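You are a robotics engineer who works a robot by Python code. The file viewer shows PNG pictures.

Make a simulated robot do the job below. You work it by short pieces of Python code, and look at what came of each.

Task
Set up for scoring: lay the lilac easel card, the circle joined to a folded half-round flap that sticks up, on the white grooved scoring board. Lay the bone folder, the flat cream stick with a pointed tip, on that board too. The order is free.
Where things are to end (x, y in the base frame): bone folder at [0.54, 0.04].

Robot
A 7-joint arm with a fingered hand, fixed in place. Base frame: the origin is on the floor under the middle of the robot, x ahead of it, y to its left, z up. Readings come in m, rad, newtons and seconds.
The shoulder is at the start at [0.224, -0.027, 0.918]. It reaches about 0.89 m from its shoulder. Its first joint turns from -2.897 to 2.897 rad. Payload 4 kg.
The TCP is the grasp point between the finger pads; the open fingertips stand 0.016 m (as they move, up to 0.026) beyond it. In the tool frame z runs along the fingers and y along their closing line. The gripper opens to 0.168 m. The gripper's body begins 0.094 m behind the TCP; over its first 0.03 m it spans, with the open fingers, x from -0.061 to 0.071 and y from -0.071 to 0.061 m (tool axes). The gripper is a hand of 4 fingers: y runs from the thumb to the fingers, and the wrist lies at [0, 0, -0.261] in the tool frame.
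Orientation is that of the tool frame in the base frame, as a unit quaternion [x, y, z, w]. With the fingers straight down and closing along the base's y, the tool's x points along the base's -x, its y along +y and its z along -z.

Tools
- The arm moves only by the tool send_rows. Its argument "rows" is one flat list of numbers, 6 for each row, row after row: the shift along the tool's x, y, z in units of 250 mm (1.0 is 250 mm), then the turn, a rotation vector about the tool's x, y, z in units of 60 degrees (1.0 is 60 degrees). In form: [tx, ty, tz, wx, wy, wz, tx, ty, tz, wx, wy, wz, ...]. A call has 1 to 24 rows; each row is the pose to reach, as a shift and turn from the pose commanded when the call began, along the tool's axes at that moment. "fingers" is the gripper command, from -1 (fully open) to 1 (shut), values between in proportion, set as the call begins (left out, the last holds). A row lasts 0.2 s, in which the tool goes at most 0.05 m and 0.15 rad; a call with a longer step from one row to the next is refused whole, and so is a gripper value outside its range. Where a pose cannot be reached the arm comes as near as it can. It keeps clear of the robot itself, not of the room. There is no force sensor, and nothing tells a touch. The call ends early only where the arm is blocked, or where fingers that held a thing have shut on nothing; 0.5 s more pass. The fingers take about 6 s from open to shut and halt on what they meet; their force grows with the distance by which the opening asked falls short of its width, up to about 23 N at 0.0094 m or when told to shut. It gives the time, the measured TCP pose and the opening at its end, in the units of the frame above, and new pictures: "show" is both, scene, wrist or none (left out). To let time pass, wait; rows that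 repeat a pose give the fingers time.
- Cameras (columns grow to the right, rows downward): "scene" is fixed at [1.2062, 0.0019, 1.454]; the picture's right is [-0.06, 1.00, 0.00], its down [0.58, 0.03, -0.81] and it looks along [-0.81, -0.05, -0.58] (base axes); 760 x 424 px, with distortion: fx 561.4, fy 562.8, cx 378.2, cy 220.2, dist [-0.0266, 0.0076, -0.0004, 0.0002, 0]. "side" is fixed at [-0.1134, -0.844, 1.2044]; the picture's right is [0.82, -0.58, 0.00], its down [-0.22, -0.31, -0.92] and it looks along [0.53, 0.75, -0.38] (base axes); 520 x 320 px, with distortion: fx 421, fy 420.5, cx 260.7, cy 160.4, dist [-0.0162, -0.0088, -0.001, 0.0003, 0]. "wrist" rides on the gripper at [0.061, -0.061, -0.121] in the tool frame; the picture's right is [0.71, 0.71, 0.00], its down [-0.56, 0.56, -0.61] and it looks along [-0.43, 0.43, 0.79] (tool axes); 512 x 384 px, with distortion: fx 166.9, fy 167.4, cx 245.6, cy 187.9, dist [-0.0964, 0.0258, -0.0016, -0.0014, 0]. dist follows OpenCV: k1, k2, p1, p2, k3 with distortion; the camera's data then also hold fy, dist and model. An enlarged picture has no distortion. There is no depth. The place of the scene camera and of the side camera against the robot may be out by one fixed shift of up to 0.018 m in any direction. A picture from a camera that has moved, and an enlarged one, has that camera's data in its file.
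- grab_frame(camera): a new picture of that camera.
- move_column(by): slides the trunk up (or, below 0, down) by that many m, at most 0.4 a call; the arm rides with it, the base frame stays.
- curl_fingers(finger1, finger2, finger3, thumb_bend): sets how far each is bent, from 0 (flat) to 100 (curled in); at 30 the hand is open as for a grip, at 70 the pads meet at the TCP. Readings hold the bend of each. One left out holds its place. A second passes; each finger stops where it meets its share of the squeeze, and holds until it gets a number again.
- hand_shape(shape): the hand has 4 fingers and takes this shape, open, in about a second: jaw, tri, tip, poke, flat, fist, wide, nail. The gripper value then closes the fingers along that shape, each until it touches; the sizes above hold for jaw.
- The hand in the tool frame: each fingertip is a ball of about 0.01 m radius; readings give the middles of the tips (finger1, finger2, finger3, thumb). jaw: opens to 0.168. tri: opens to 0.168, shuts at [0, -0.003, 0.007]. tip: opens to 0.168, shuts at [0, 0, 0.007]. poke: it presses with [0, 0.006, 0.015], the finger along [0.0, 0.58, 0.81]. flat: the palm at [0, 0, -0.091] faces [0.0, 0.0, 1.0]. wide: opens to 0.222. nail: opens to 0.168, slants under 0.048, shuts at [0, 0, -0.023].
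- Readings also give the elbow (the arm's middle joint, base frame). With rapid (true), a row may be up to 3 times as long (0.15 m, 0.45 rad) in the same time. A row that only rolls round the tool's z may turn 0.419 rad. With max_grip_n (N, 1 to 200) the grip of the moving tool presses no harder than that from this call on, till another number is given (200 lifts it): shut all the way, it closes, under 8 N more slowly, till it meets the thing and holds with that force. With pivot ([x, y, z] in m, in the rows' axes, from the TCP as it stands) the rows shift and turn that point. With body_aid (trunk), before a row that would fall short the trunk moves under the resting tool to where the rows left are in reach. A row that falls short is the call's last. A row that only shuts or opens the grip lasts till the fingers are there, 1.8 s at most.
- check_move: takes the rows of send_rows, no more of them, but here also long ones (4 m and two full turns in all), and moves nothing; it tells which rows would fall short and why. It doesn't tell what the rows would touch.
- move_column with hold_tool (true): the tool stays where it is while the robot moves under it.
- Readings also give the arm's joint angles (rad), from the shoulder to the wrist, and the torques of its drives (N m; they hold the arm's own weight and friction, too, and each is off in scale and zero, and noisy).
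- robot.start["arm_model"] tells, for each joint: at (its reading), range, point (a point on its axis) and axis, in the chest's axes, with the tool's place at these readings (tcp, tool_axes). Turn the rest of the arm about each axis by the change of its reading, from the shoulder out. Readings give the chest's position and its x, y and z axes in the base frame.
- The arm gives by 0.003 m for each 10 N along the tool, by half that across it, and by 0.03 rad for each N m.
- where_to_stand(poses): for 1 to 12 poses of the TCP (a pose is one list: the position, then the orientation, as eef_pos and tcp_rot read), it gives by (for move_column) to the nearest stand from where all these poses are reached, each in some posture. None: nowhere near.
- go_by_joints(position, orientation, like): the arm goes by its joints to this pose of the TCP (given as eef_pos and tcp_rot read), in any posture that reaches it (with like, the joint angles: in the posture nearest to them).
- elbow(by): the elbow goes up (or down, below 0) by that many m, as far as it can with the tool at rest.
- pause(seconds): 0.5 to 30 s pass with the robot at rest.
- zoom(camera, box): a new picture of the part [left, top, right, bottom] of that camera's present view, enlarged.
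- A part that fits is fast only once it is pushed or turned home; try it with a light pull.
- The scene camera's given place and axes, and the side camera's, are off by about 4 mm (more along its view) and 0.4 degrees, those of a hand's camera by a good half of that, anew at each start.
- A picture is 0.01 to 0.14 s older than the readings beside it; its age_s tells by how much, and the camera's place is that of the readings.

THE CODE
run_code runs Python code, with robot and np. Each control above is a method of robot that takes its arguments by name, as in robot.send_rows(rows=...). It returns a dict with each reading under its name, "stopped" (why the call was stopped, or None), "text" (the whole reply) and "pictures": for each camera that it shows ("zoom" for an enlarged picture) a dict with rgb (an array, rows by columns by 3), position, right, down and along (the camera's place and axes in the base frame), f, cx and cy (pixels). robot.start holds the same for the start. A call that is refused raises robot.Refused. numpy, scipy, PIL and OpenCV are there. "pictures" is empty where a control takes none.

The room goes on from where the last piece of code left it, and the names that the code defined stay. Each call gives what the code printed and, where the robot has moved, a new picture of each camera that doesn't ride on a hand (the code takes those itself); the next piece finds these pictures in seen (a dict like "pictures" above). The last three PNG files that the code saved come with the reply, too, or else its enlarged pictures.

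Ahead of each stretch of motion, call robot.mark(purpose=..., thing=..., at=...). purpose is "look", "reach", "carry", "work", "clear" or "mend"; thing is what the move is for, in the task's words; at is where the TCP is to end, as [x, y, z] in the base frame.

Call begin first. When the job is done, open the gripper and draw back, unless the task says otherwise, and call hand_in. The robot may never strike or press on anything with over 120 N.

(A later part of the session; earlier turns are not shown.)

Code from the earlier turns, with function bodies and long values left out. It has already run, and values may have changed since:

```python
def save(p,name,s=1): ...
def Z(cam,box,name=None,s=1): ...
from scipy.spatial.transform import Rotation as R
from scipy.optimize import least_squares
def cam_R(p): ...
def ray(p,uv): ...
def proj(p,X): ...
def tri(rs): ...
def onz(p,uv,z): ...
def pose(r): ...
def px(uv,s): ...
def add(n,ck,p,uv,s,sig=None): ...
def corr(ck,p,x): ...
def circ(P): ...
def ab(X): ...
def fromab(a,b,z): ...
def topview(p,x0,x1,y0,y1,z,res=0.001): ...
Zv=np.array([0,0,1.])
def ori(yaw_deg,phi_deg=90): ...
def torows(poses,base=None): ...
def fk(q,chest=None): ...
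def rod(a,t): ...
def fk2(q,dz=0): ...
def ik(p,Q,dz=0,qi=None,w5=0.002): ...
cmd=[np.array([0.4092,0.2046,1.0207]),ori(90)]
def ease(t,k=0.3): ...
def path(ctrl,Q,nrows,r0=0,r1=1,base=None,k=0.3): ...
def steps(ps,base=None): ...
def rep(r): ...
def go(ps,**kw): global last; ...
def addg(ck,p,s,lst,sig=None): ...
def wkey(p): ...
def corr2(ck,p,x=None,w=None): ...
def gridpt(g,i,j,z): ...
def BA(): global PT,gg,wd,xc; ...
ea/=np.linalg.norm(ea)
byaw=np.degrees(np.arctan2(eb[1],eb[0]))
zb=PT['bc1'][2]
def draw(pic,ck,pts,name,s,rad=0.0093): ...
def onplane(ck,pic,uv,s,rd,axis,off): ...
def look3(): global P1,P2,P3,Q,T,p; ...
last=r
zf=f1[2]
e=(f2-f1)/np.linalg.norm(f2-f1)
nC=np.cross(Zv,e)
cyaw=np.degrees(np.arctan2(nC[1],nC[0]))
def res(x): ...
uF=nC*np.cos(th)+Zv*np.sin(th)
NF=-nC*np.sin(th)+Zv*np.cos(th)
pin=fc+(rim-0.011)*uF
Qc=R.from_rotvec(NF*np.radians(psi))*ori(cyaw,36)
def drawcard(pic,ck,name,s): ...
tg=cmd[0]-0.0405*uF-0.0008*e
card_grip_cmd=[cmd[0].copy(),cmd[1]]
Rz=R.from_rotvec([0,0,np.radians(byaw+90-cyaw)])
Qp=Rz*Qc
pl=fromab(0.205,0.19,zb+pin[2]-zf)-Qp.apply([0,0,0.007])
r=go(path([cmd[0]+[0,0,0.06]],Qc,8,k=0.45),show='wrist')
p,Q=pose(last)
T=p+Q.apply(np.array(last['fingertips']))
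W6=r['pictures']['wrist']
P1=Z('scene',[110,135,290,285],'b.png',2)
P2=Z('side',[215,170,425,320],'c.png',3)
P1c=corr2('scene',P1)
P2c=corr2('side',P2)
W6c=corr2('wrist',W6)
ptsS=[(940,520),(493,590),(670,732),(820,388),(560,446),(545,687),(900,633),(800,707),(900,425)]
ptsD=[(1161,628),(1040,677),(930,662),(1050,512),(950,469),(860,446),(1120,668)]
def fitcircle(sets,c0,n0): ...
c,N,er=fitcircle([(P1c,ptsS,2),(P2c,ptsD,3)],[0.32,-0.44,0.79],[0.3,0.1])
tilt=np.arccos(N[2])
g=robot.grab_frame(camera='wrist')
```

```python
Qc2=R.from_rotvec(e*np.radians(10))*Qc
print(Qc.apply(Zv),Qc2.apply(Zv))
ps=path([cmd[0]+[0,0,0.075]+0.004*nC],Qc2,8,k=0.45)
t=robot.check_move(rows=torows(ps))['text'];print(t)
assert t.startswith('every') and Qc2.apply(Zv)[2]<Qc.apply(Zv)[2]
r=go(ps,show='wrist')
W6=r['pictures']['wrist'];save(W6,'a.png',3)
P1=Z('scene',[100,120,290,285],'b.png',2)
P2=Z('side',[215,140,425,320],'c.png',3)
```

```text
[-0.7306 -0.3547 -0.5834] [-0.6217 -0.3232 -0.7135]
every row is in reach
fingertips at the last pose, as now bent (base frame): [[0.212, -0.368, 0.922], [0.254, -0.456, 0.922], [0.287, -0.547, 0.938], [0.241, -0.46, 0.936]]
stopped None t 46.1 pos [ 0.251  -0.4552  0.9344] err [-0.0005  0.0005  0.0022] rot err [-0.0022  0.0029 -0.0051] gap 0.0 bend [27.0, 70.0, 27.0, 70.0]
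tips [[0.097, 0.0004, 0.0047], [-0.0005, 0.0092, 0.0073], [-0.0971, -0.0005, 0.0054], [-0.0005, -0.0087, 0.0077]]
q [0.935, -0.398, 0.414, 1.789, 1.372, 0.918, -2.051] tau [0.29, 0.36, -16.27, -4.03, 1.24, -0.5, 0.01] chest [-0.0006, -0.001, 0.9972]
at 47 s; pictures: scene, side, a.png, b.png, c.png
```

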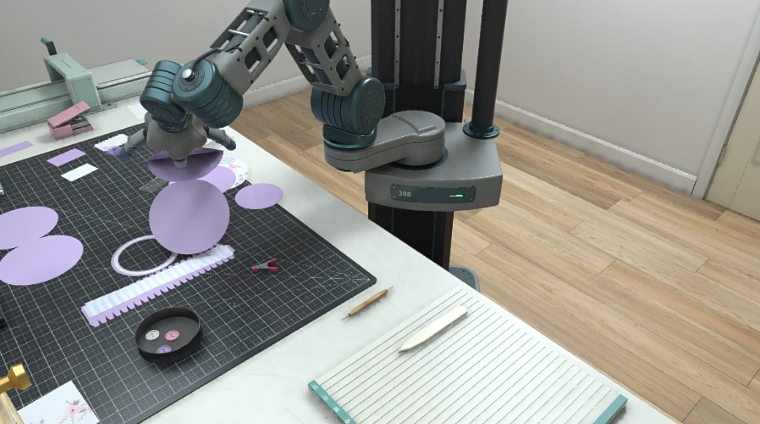

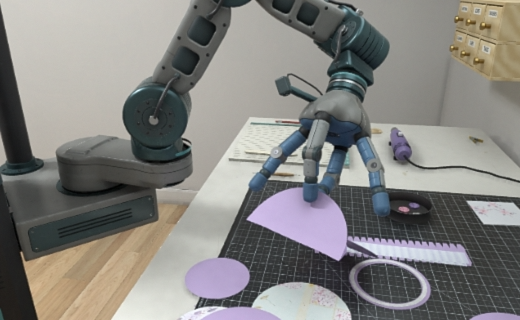

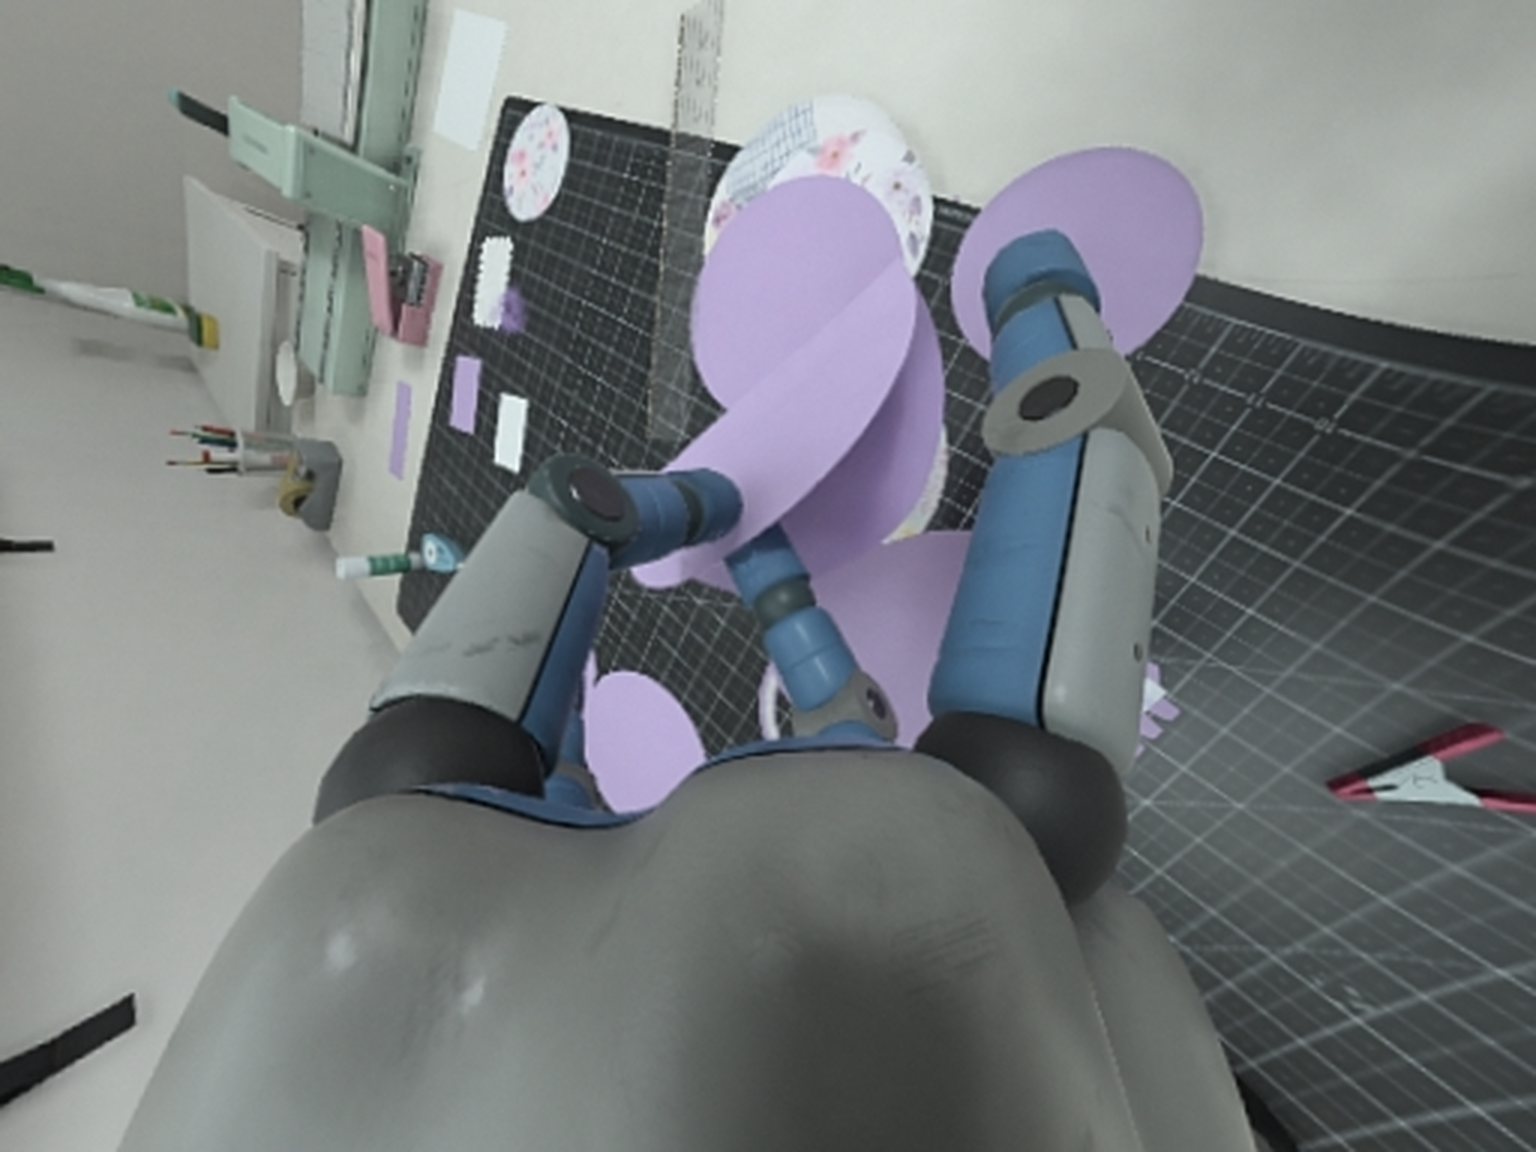

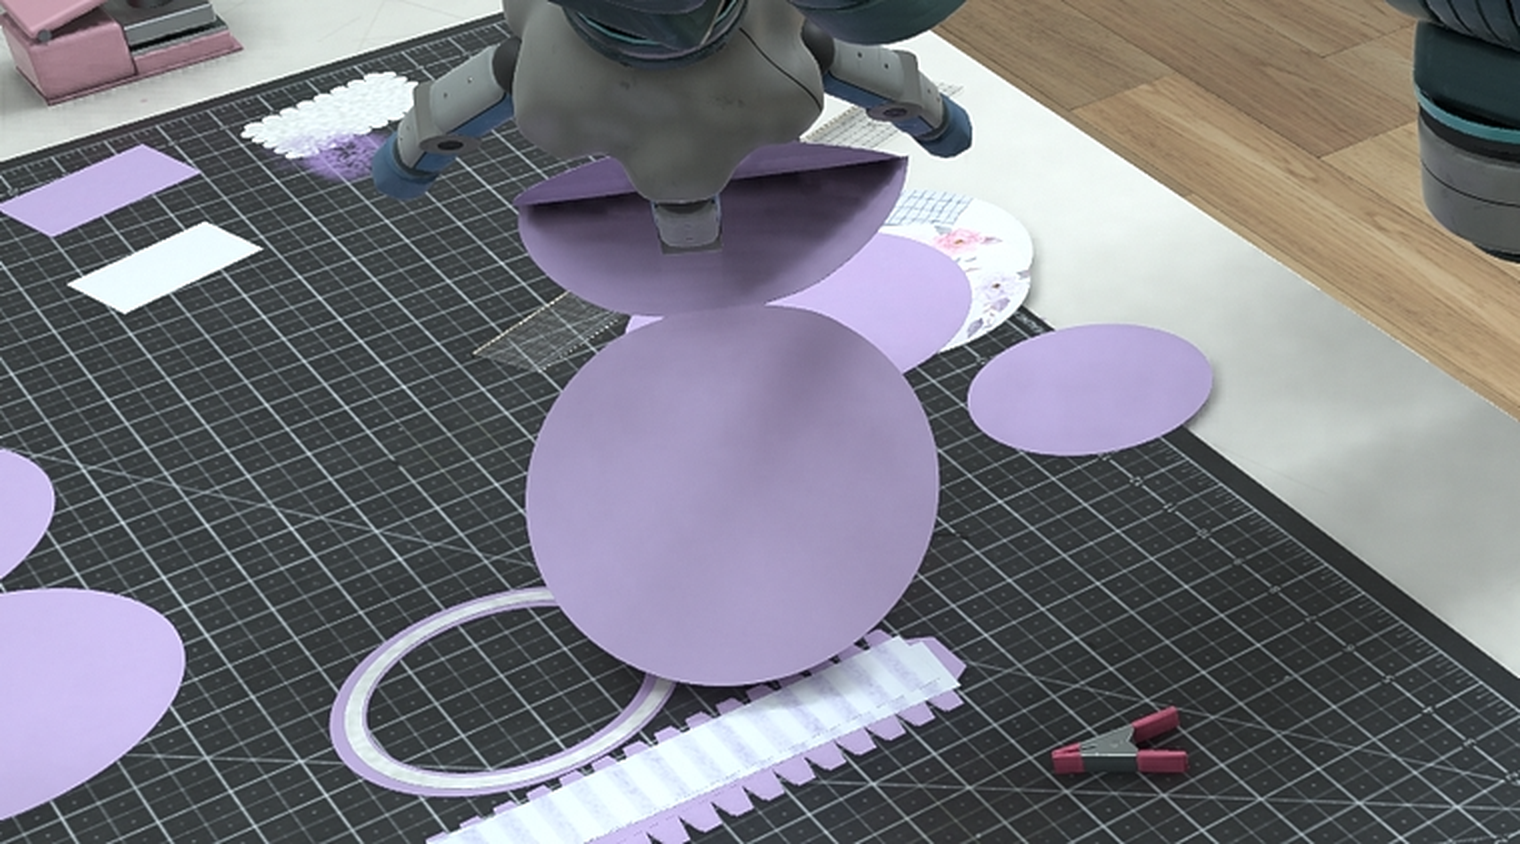

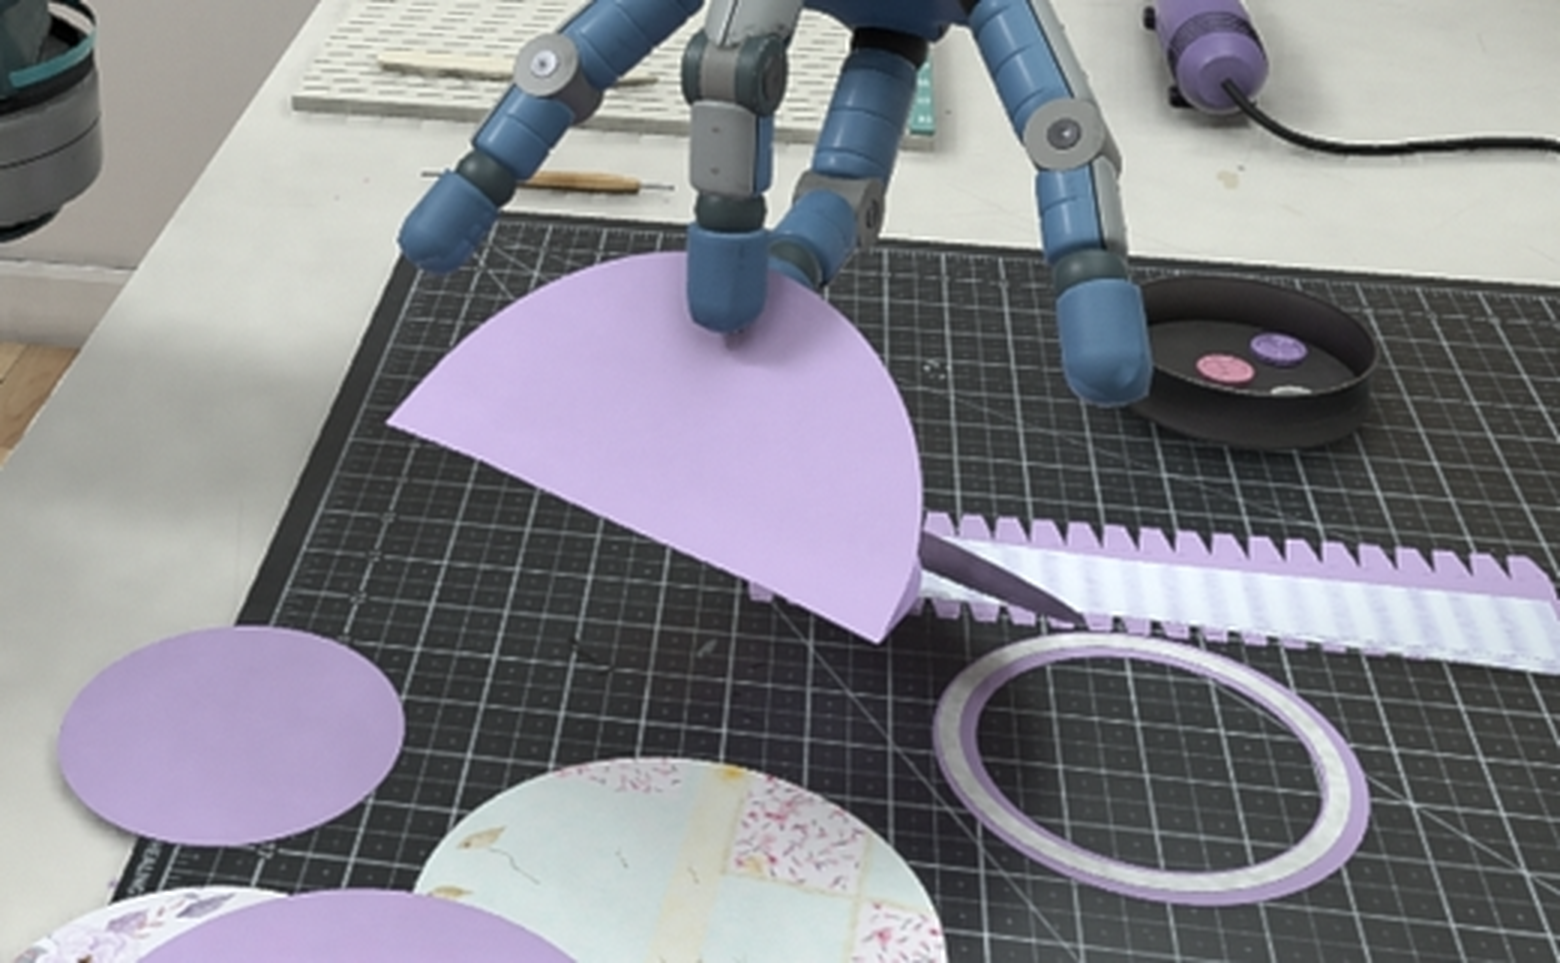

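```python
P1c=corr2('scene',P1);P2c=corr2('side',P2);W6c=corr2('wrist',W6)
k1=tri([ray(P2c,px((387,423),3)),ray(P1c,px((907,157),2))]);k2=tri([ray(P2c,px((878,643),3)),ray(P1c,px((518,208),2))]);print(k1,k2)
nk=tri([ray(P1c,px((762,304),2)),ray(W6c,px((882,542),3))]);print('neck',nk)
ptsS=[(938,480),(526,510),(735,686),(830,320),(625,333),(560,400),(570,618),(900,372),(900,590),(830,662),(640,669)]
def fitc2(sets,c0,n0):
    def res(x):
        N=np.array([x[3],x[4],1.]);N/=np.linalg.norm(N);u=np.cross(N,[0,0,1.]);u/=np.linalg.norm(u);v=np.cross(N,u)
        t=np.linspace(0,2*np.pi,4000);C=x[:3]+0.0767*(np.cos(t)[:,None]*u+np.sin(t)[:,None]*v);out=[]
        for pc,pts,s in sets:
            U=proj(pc,C)
            for a in pts:
                d=U-px(a,s);i=min(np.argmin((d**2).sum(1)),len(U)-2);tn=U[i+1]-U[i];tn/=np.linalg.norm(tn);out.append(d[i][0]*tn[1]-d[i][1]*tn[0])
        return out
    s=least_squares(res,np.r_[c0,n0],diff_step=1e-4,x_scale=[.01,.01,.01,.1,.1]);N=np.r_[s.x[3:],1];N/=np.linalg.norm(N);return s.x[:3],N,np.abs(s.fun).max()
c,N,er=fitc2([(P1c,ptsS,2),(P2c,[(1084,620),(1000,566),(940,535),(1000,602),(930,572)],3)],[0.32,-0.435,0.82],[0.9,0.26])
tilt=np.arccos(N[2]);dn=np.r_[N[:2]/np.linalg.norm(N[:2])*np.cos(tilt),-np.sin(tilt)]
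print(c,N,er,'tilt',np.degrees(tilt),'lowest',c+0.0767*dn,'hinge',c-0.074*dn)
```

```text
(array([ 0.1732, -0.3992,  0.8882]), [np.float64(0.0003134497192076597), np.float64(0.0003134497192077874)]) (array([ 0.2162, -0.5466,  0.8837]), [np.float64(0.00042222230045177927), np.float64(0.0004222223004518198)])
neck (array([ 0.2616, -0.4341,  0.8696]), [np.float64(0.0002876652530870412), np.float64(0.0002876652530868858)])
[ 0.3211 -0.4347  0.8224] [0.6442 0.1401 0.7519] 2.1387192972212175 tilt 41.242171395370605 lowest [ 0.3774 -0.4224  0.7719] hinge [ 0.2667 -0.4465  0.8712]
at 47 s; pictures: none, as the robot has not moved
```

```python
Qp2=Rz*Qc2
# final commanded pose: the grip pose carried over to the board
pin_b=fromab(0.210,0.190,pin[2]+(zb+0.0004-zf))
pl=pin_b+Rz.apply(card_grip_cmd[0]-pin)
over=pl-0.040*ea+[0,0,0.150];print(pl,over)
ps=path([cmd[0]+[0.0,0.02,0.09],np.array([0.50,-0.36,1.0]),over+[-0.02,-0.14,0.05],over],Qp2,24,k=0.27)
t=robot.check_move(rows=torows(ps))['text'];print(steps(ps),t)
edge_t=Qc2.inv().apply(c+0.0767*dn-cmd[0])
print(np.array([a+b.apply(edge_t) for a,b in ps]).round(3))
assert t.startswith('every') and steps(ps)[0]<0.05
robot.mark(purpose='carry',thing='lilac easel card',at=[float(v) for v in pl])
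r=go(ps,show='wrist')
W6=r['pictures']['wrist'];save(W6,'a.png',2)
P1=Z('scene',[300,230,640,424],'b.png',2)
P2=Z('side',[205,55,395,180],'c.png',3)
```

```text
[0.7107 0.0713 0.8023] [0.6825 0.0996 0.9523]
(np.float64(0.042776013534217824), 0.1151841085484741) every row is in reach
fingertips at the last pose, as now bent (base frame): [[0.626, 0.022, 0.942], [0.683, 0.101, 0.942], [0.748, 0.174, 0.958], [0.693, 0.092, 0.955]]
[[ 0.377 -0.42   0.775]
 [ 0.378 -0.414  0.784]
 [ 0.384 -0.402  0.798]
 [ 0.397 -0.384  0.811]
 [ 0.415 -0.359  0.821]
 [ 0.438 -0.328  0.829]
 [ 0.462 -0.291  0.834]
 [ 0.485 -0.254  0.837]
 [ 0.505 -0.216  0.838]
 [ 0.523 -0.178  0.839]
 [ 0.538 -0.14   0.838]
 [ 0.552 -0.103  0.837]
 [ 0.563 -0.066  0.835]
 [ 0.573 -0.029  0.833]
 [ 0.581  0.006  0.83 ]
 [ 0.588  0.041  0.827]
 [ 0.593  0.075  0.822]
 [ 0.596  0.108  0.817]
 [ 0.597  0.135  0.811]
 [ 0.597  0.157  0.806]
 [ 0.596  0.174  0.801]
 [ 0.594  0.185  0.796]
 [ 0.593  0.192  0.793]
 [ 0.593  0.194  0.792]]
stopped None t 52.3 pos [0.6843 0.0988 0.9532] err [ 0.0018 -0.0008  0.0009] rot err [-0.0015  0.0003  0.0007] gap 0.0 bend [27.0, 70.0, 27.0, 70.0]
tips [[0.097, 0.0004, 0.0047], [0.001, 0.0082, 0.0071], [-0.0971, -0.0005, 0.0054], [-0.0005, -0.0087, 0.0077]]
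q [-0.183, -0.487, 0.281, 1.829, 0.881, 0.527, -2.424] tau [0.8, 0.32, -17.22, -5.02, 0.97, -0.67, -0.07] chest [-0.0004, -0.0007, 0.9977]
at 55 s; pictures: scene, side, a.png, b.png, c.png
```

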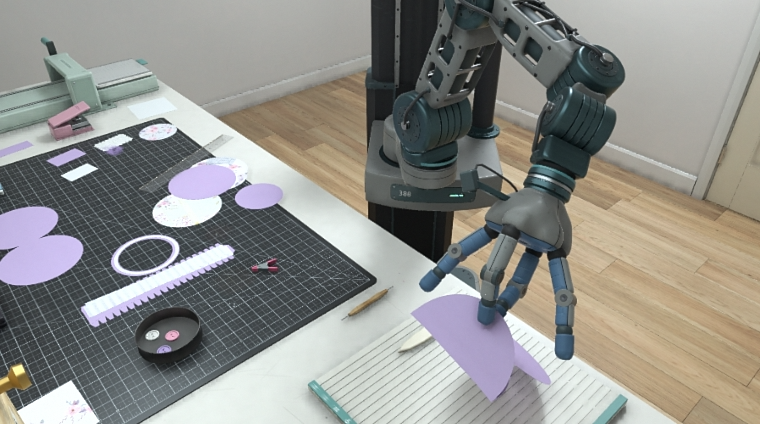

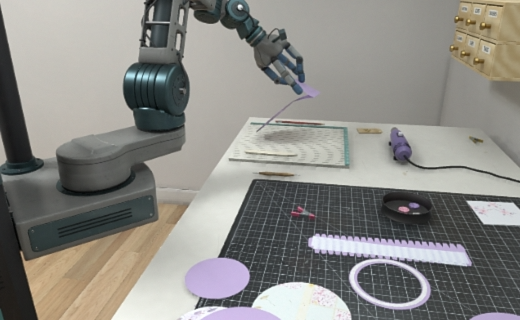

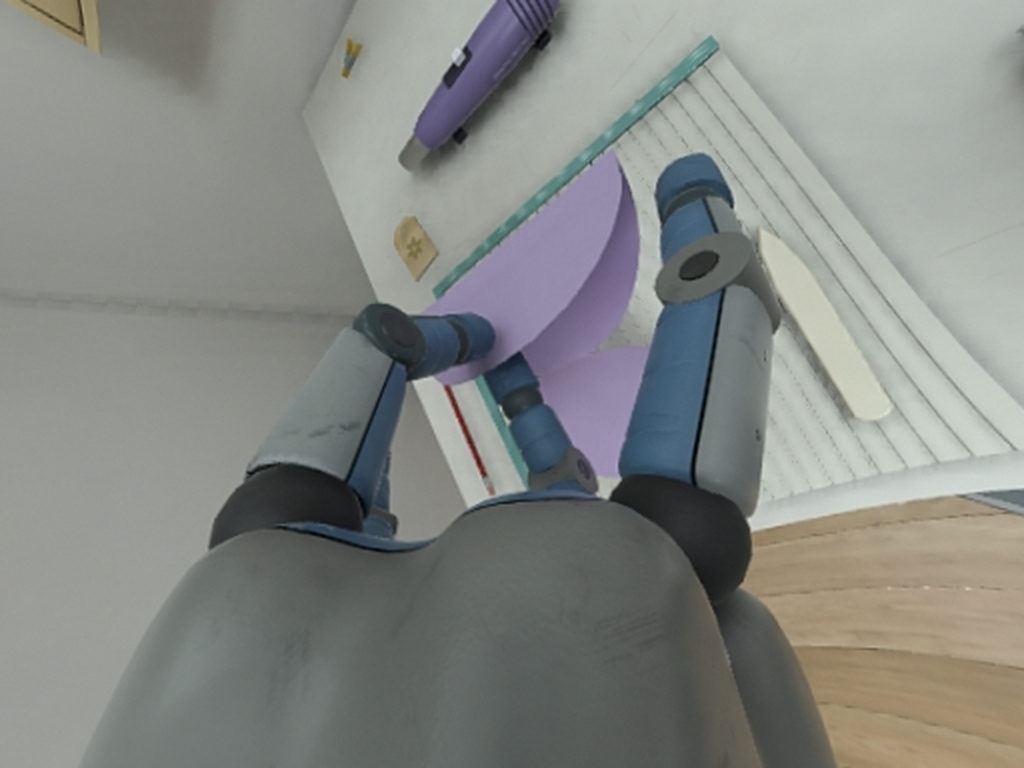

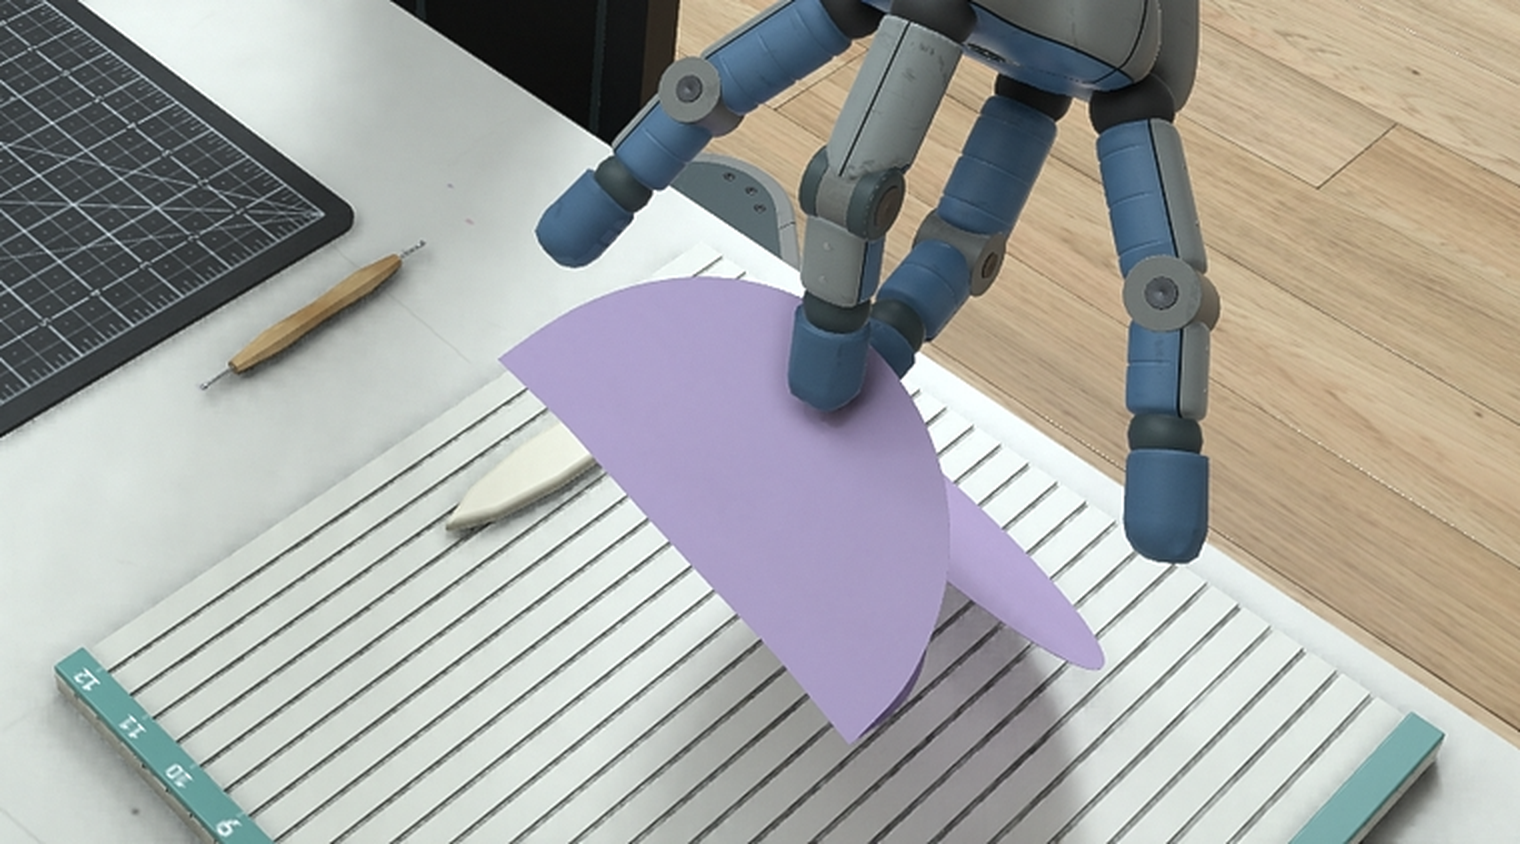

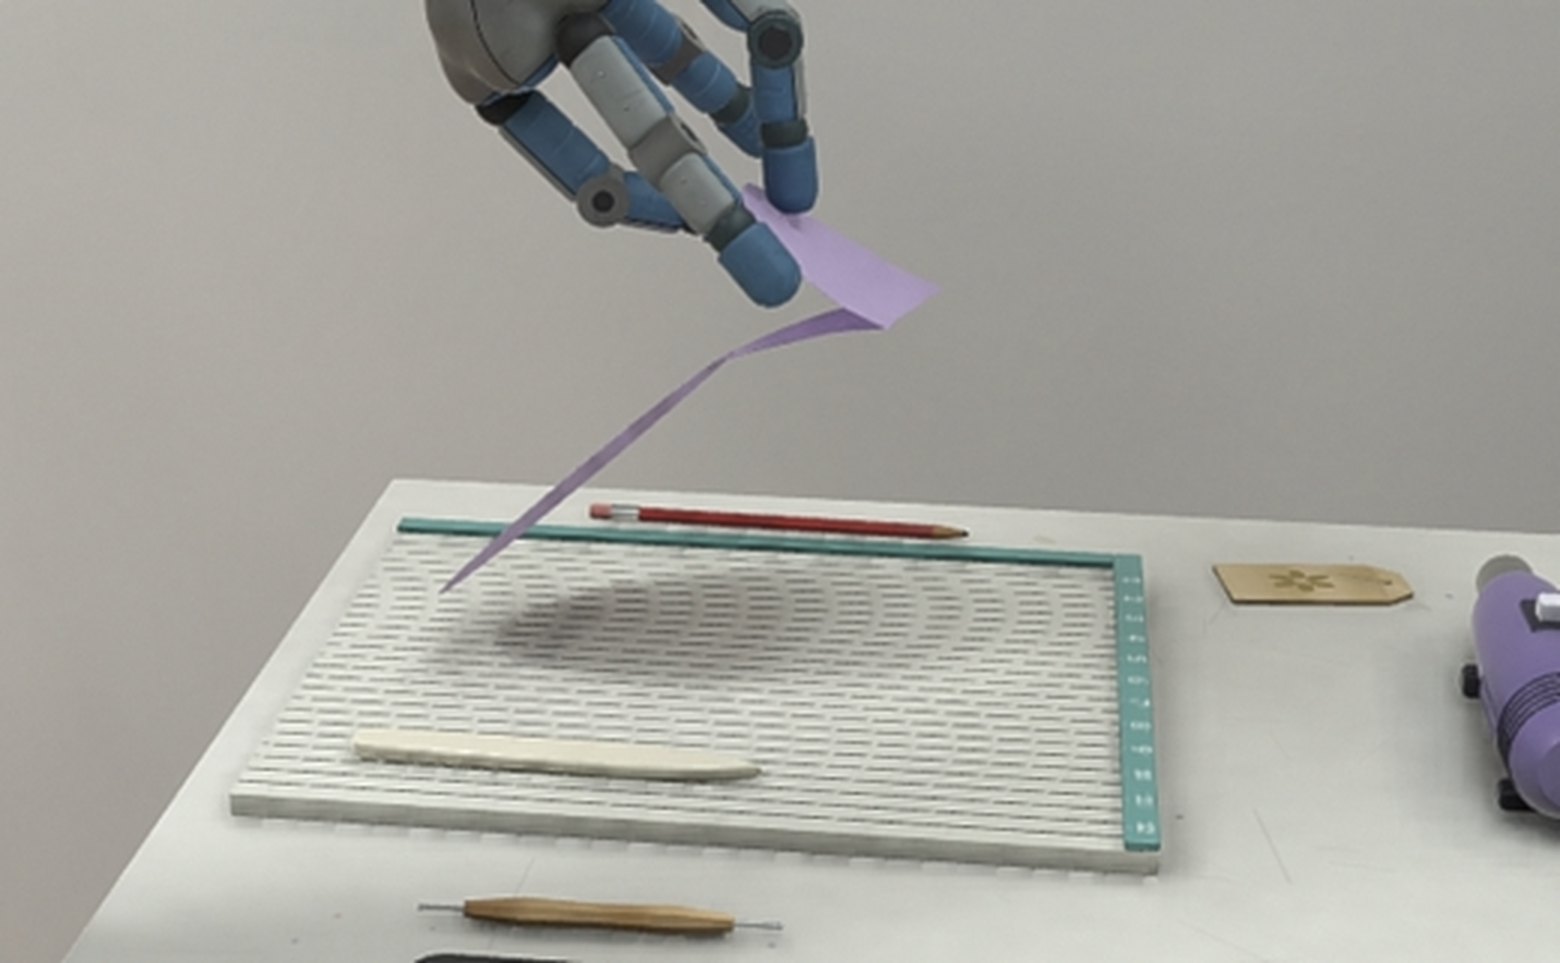

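```python
end=pl+[0,0,0.0005]
ps=path([over+[0,0,-0.035],end-0.002*ea+[0,0,0.085],end],Qp,14,0.1,0.8,k=0.35)
t=robot.check_move(rows=torows(ps))['text'];print(steps(ps),t)
assert t.startswith('every')
robot.mark(purpose='carry',thing='lilac easel card',at=[float(v) for v in end])
r=go(ps,show='wrist')
W6=r['pictures']['wrist'];save(W6,'a.png',2)
P1=Z('scene',[380,290,640,424],'b.png',2)
P2=Z('side',[220,85,370,178],'c.png',3)
```

```text
(np.float64(0.01715347363327152), 0.023745976217610022) every row is in reach
fingertips at the last pose, as now bent (base frame): [[0.656, -0.008, 0.795], [0.713, 0.071, 0.793], [0.776, 0.146, 0.807], [0.721, 0.064, 0.807]]
stopped None t 57.6 pos [0.7124 0.0703 0.8031] err [ 0.0017 -0.001   0.0003] rot err [0.0001 0.0036 0.0002] gap 0.0 bend [27.0, 70.0, 27.0, 70.0]
tips [[0.097, 0.0004, 0.0047], [-0.0001, 0.008, 0.0087], [-0.0971, -0.0005, 0.0054], [-0.0005, -0.0087, 0.0077]]
q [-0.162, -0.487, 0.731, 1.93, 0.887, 0.054, -2.053] tau [0.02, 0.5, -20.63, -3.52, 1.72, -0.46, -0.07] chest [-0.0004, -0.0008, 0.9977]
at 58 s; pictures: scene, side, a.png, b.png, c.png
```

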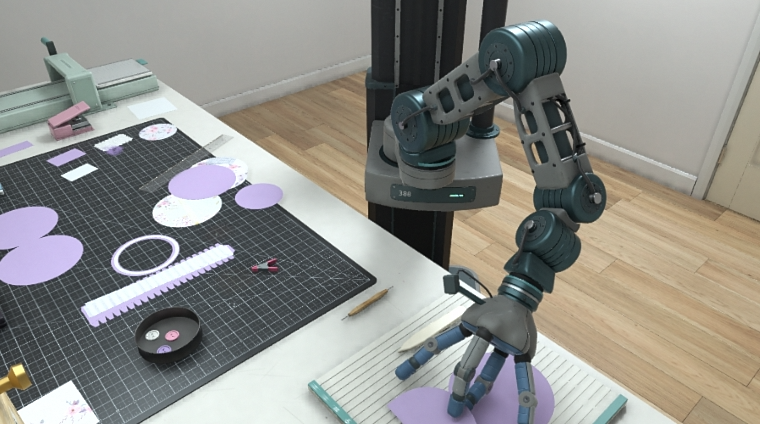

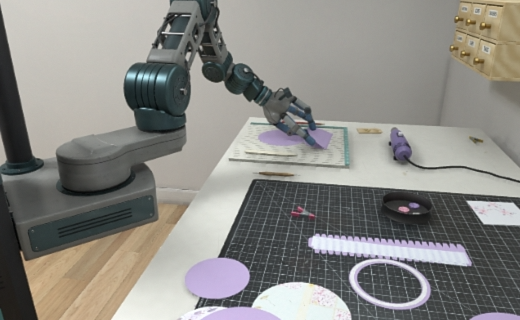

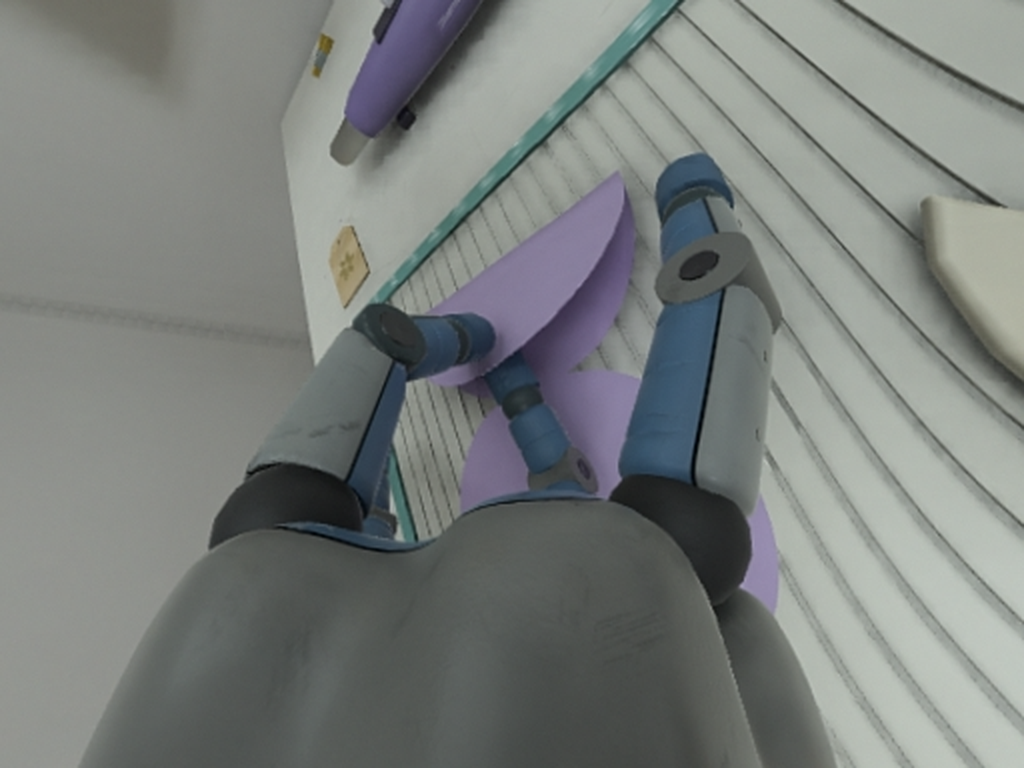

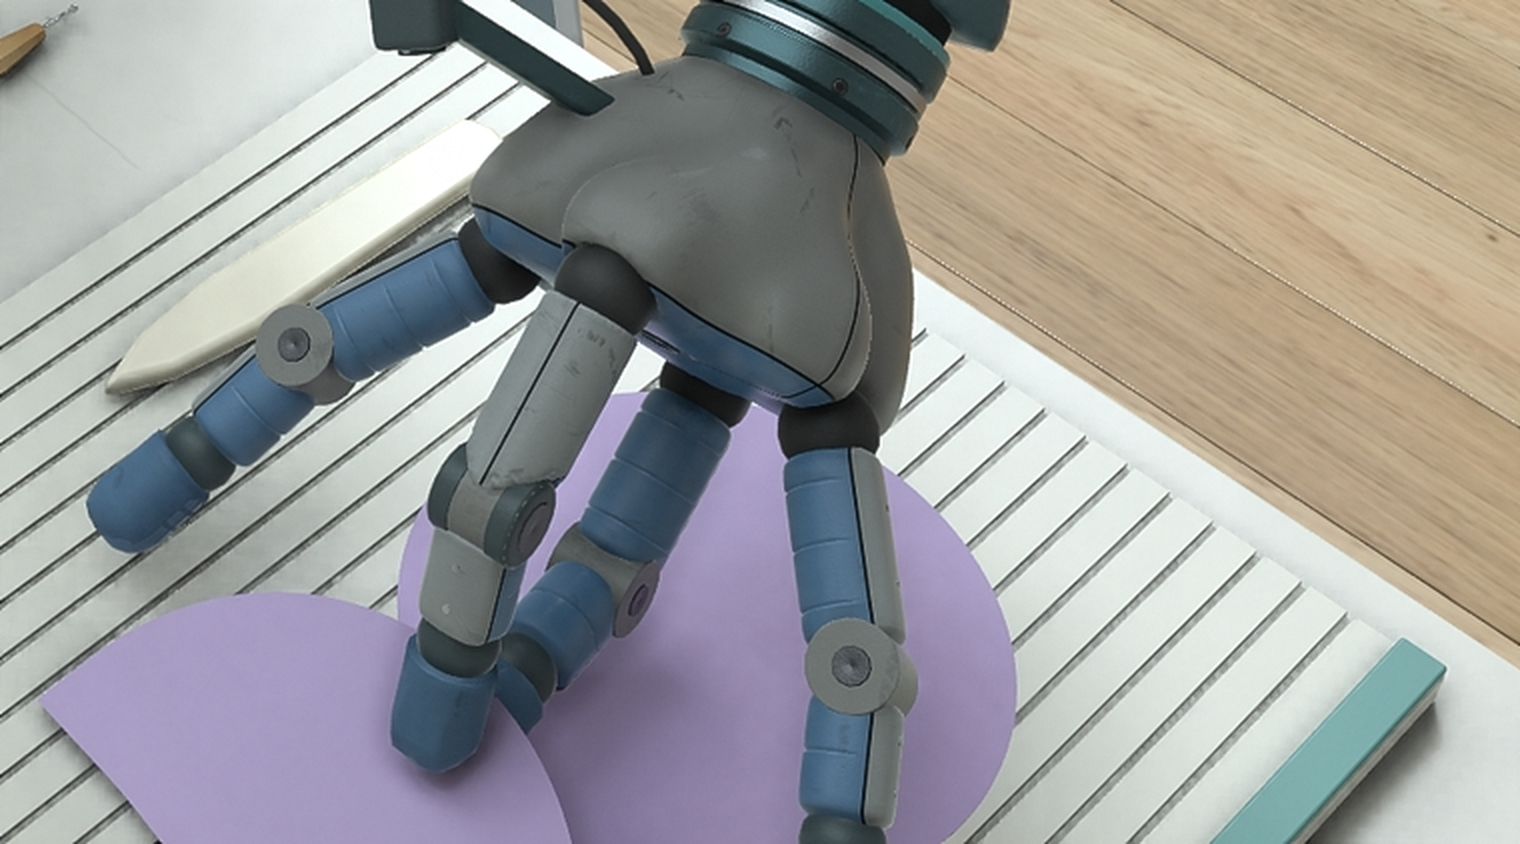

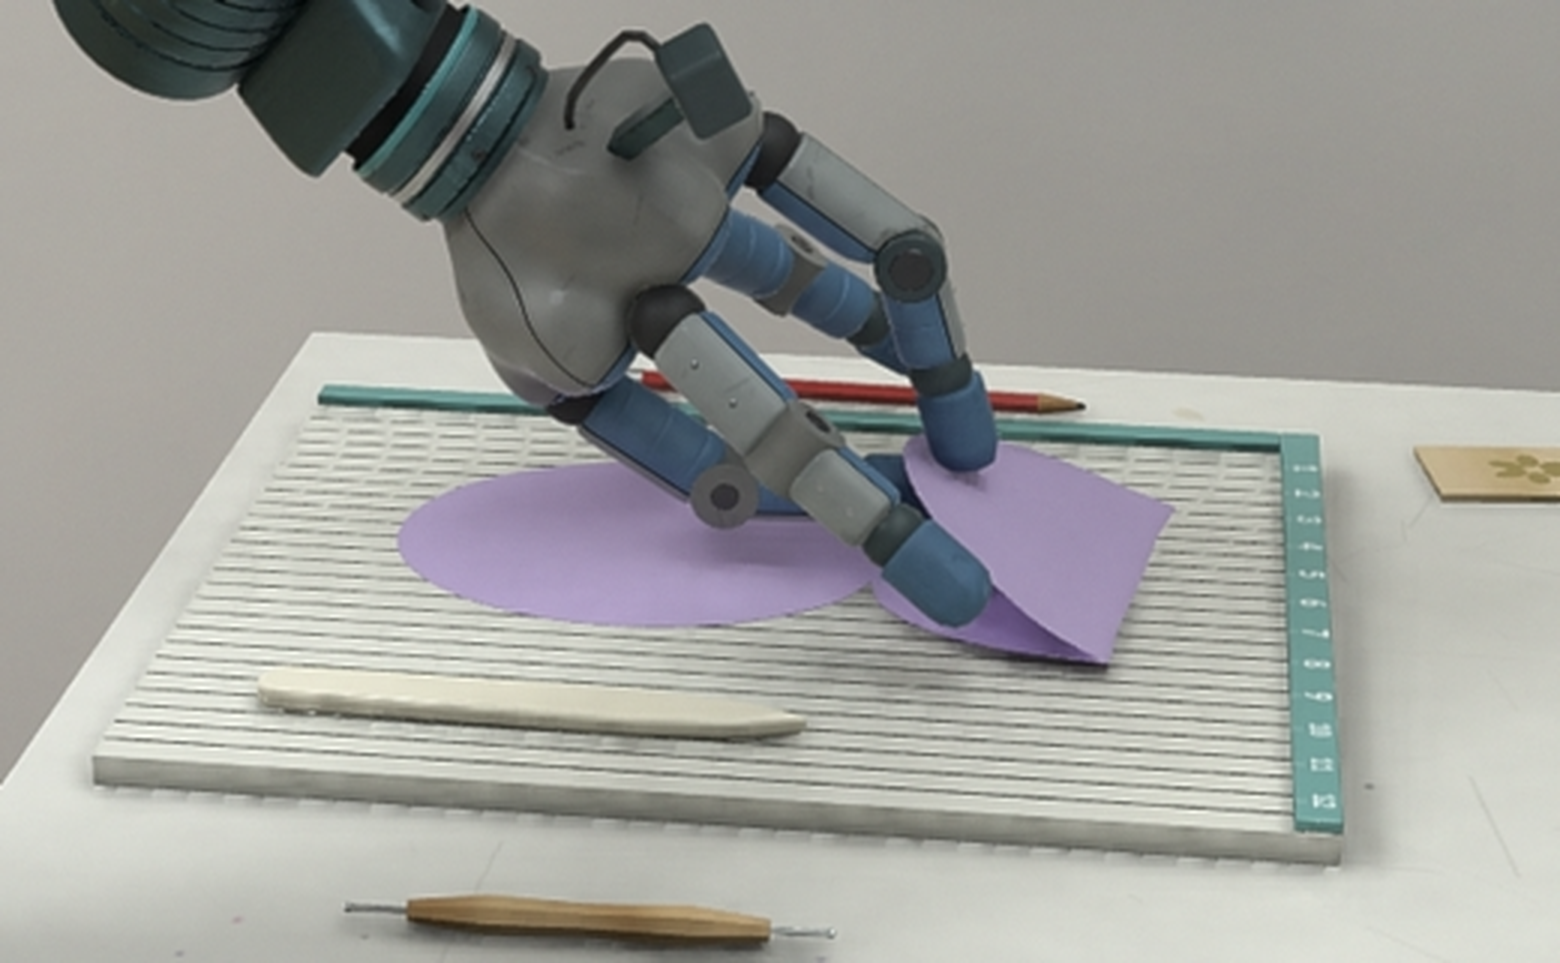

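```python
uP=Rz.apply(uF)
out=cmd[0]+0.06*uP+[0,0,0.025]
robot.mark(purpose='clear',thing='lilac easel card',at=[float(v) for v in out])
r=go([(cmd[0].copy(),Qp)],fingers=1-2*0.016/0.168)
ft=np.array(r['fingertips']);print(np.linalg.norm(ft[1]-ft[3]))
if np.linalg.norm(ft[1]-ft[3])>0.028:
    ps=path([cmd[0]+0.045*uP,cmd[0]+0.055*uP,out],Qp,7)
    t=robot.check_move(rows=torows(ps))['text'];print(t)
    assert t.startswith('every')
    r=go(ps)
P1=Z('scene',[380,290,640,424],'b.png',2)
P2=Z('side',[220,85,370,178],'c.png',3)
```

```text
stopped None t 58.6 pos [0.7122 0.0704 0.8032] err [ 0.0015 -0.0009  0.0004] rot err [ 0.0009  0.004  -0.0005] gap 0.0161 bend [5.0, 66.0, 5.0, 66.0]
tips [[0.124, 0.0004, -0.0123], [-0.0001, 0.0179, 0.0067], [-0.1242, 0.0001, -0.0116], [-0.0002, -0.0177, 0.0073]]
q [-0.161, -0.487, 0.731, 1.93, 0.887, 0.056, -2.054] tau [0.14, 0.54, -20.28, -3.49, 1.83, -0.46, -0.07] chest [-0.0004, -0.0008, 0.9977]
0.03560519624998576
every row is in reach
fingertips at the last pose, as now bent (base frame): [[0.59, 0.017, 0.855], [0.671, 0.113, 0.838], [0.743, 0.212, 0.871], [0.687, 0.098, 0.867]]
stopped None t 60.5 pos [0.6752 0.1087 0.8566] err [ 0.0021 -0.0004  0.0013] rot err [ 0.0009  0.004  -0.0005] gap 0.016 bend [5.0, 66.0, 4.0, 66.0]
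tips [[0.124, 0.0004, -0.0123], [-0.0001, 0.0179, 0.0067], [-0.1242, -0.0001, -0.0138], [-0.0002, -0.0177, 0.0073]]
q [-0.243, -0.536, 0.548, 2.025, 0.951, 0.199, -2.056] tau [-0.26, 0.45, -18.45, -3.65, 1.89, -0.47, -0.04] chest [-0.0004, -0.0008, 0.9977]
at 60 s; pictures: scene, side, b.png, c.png
```

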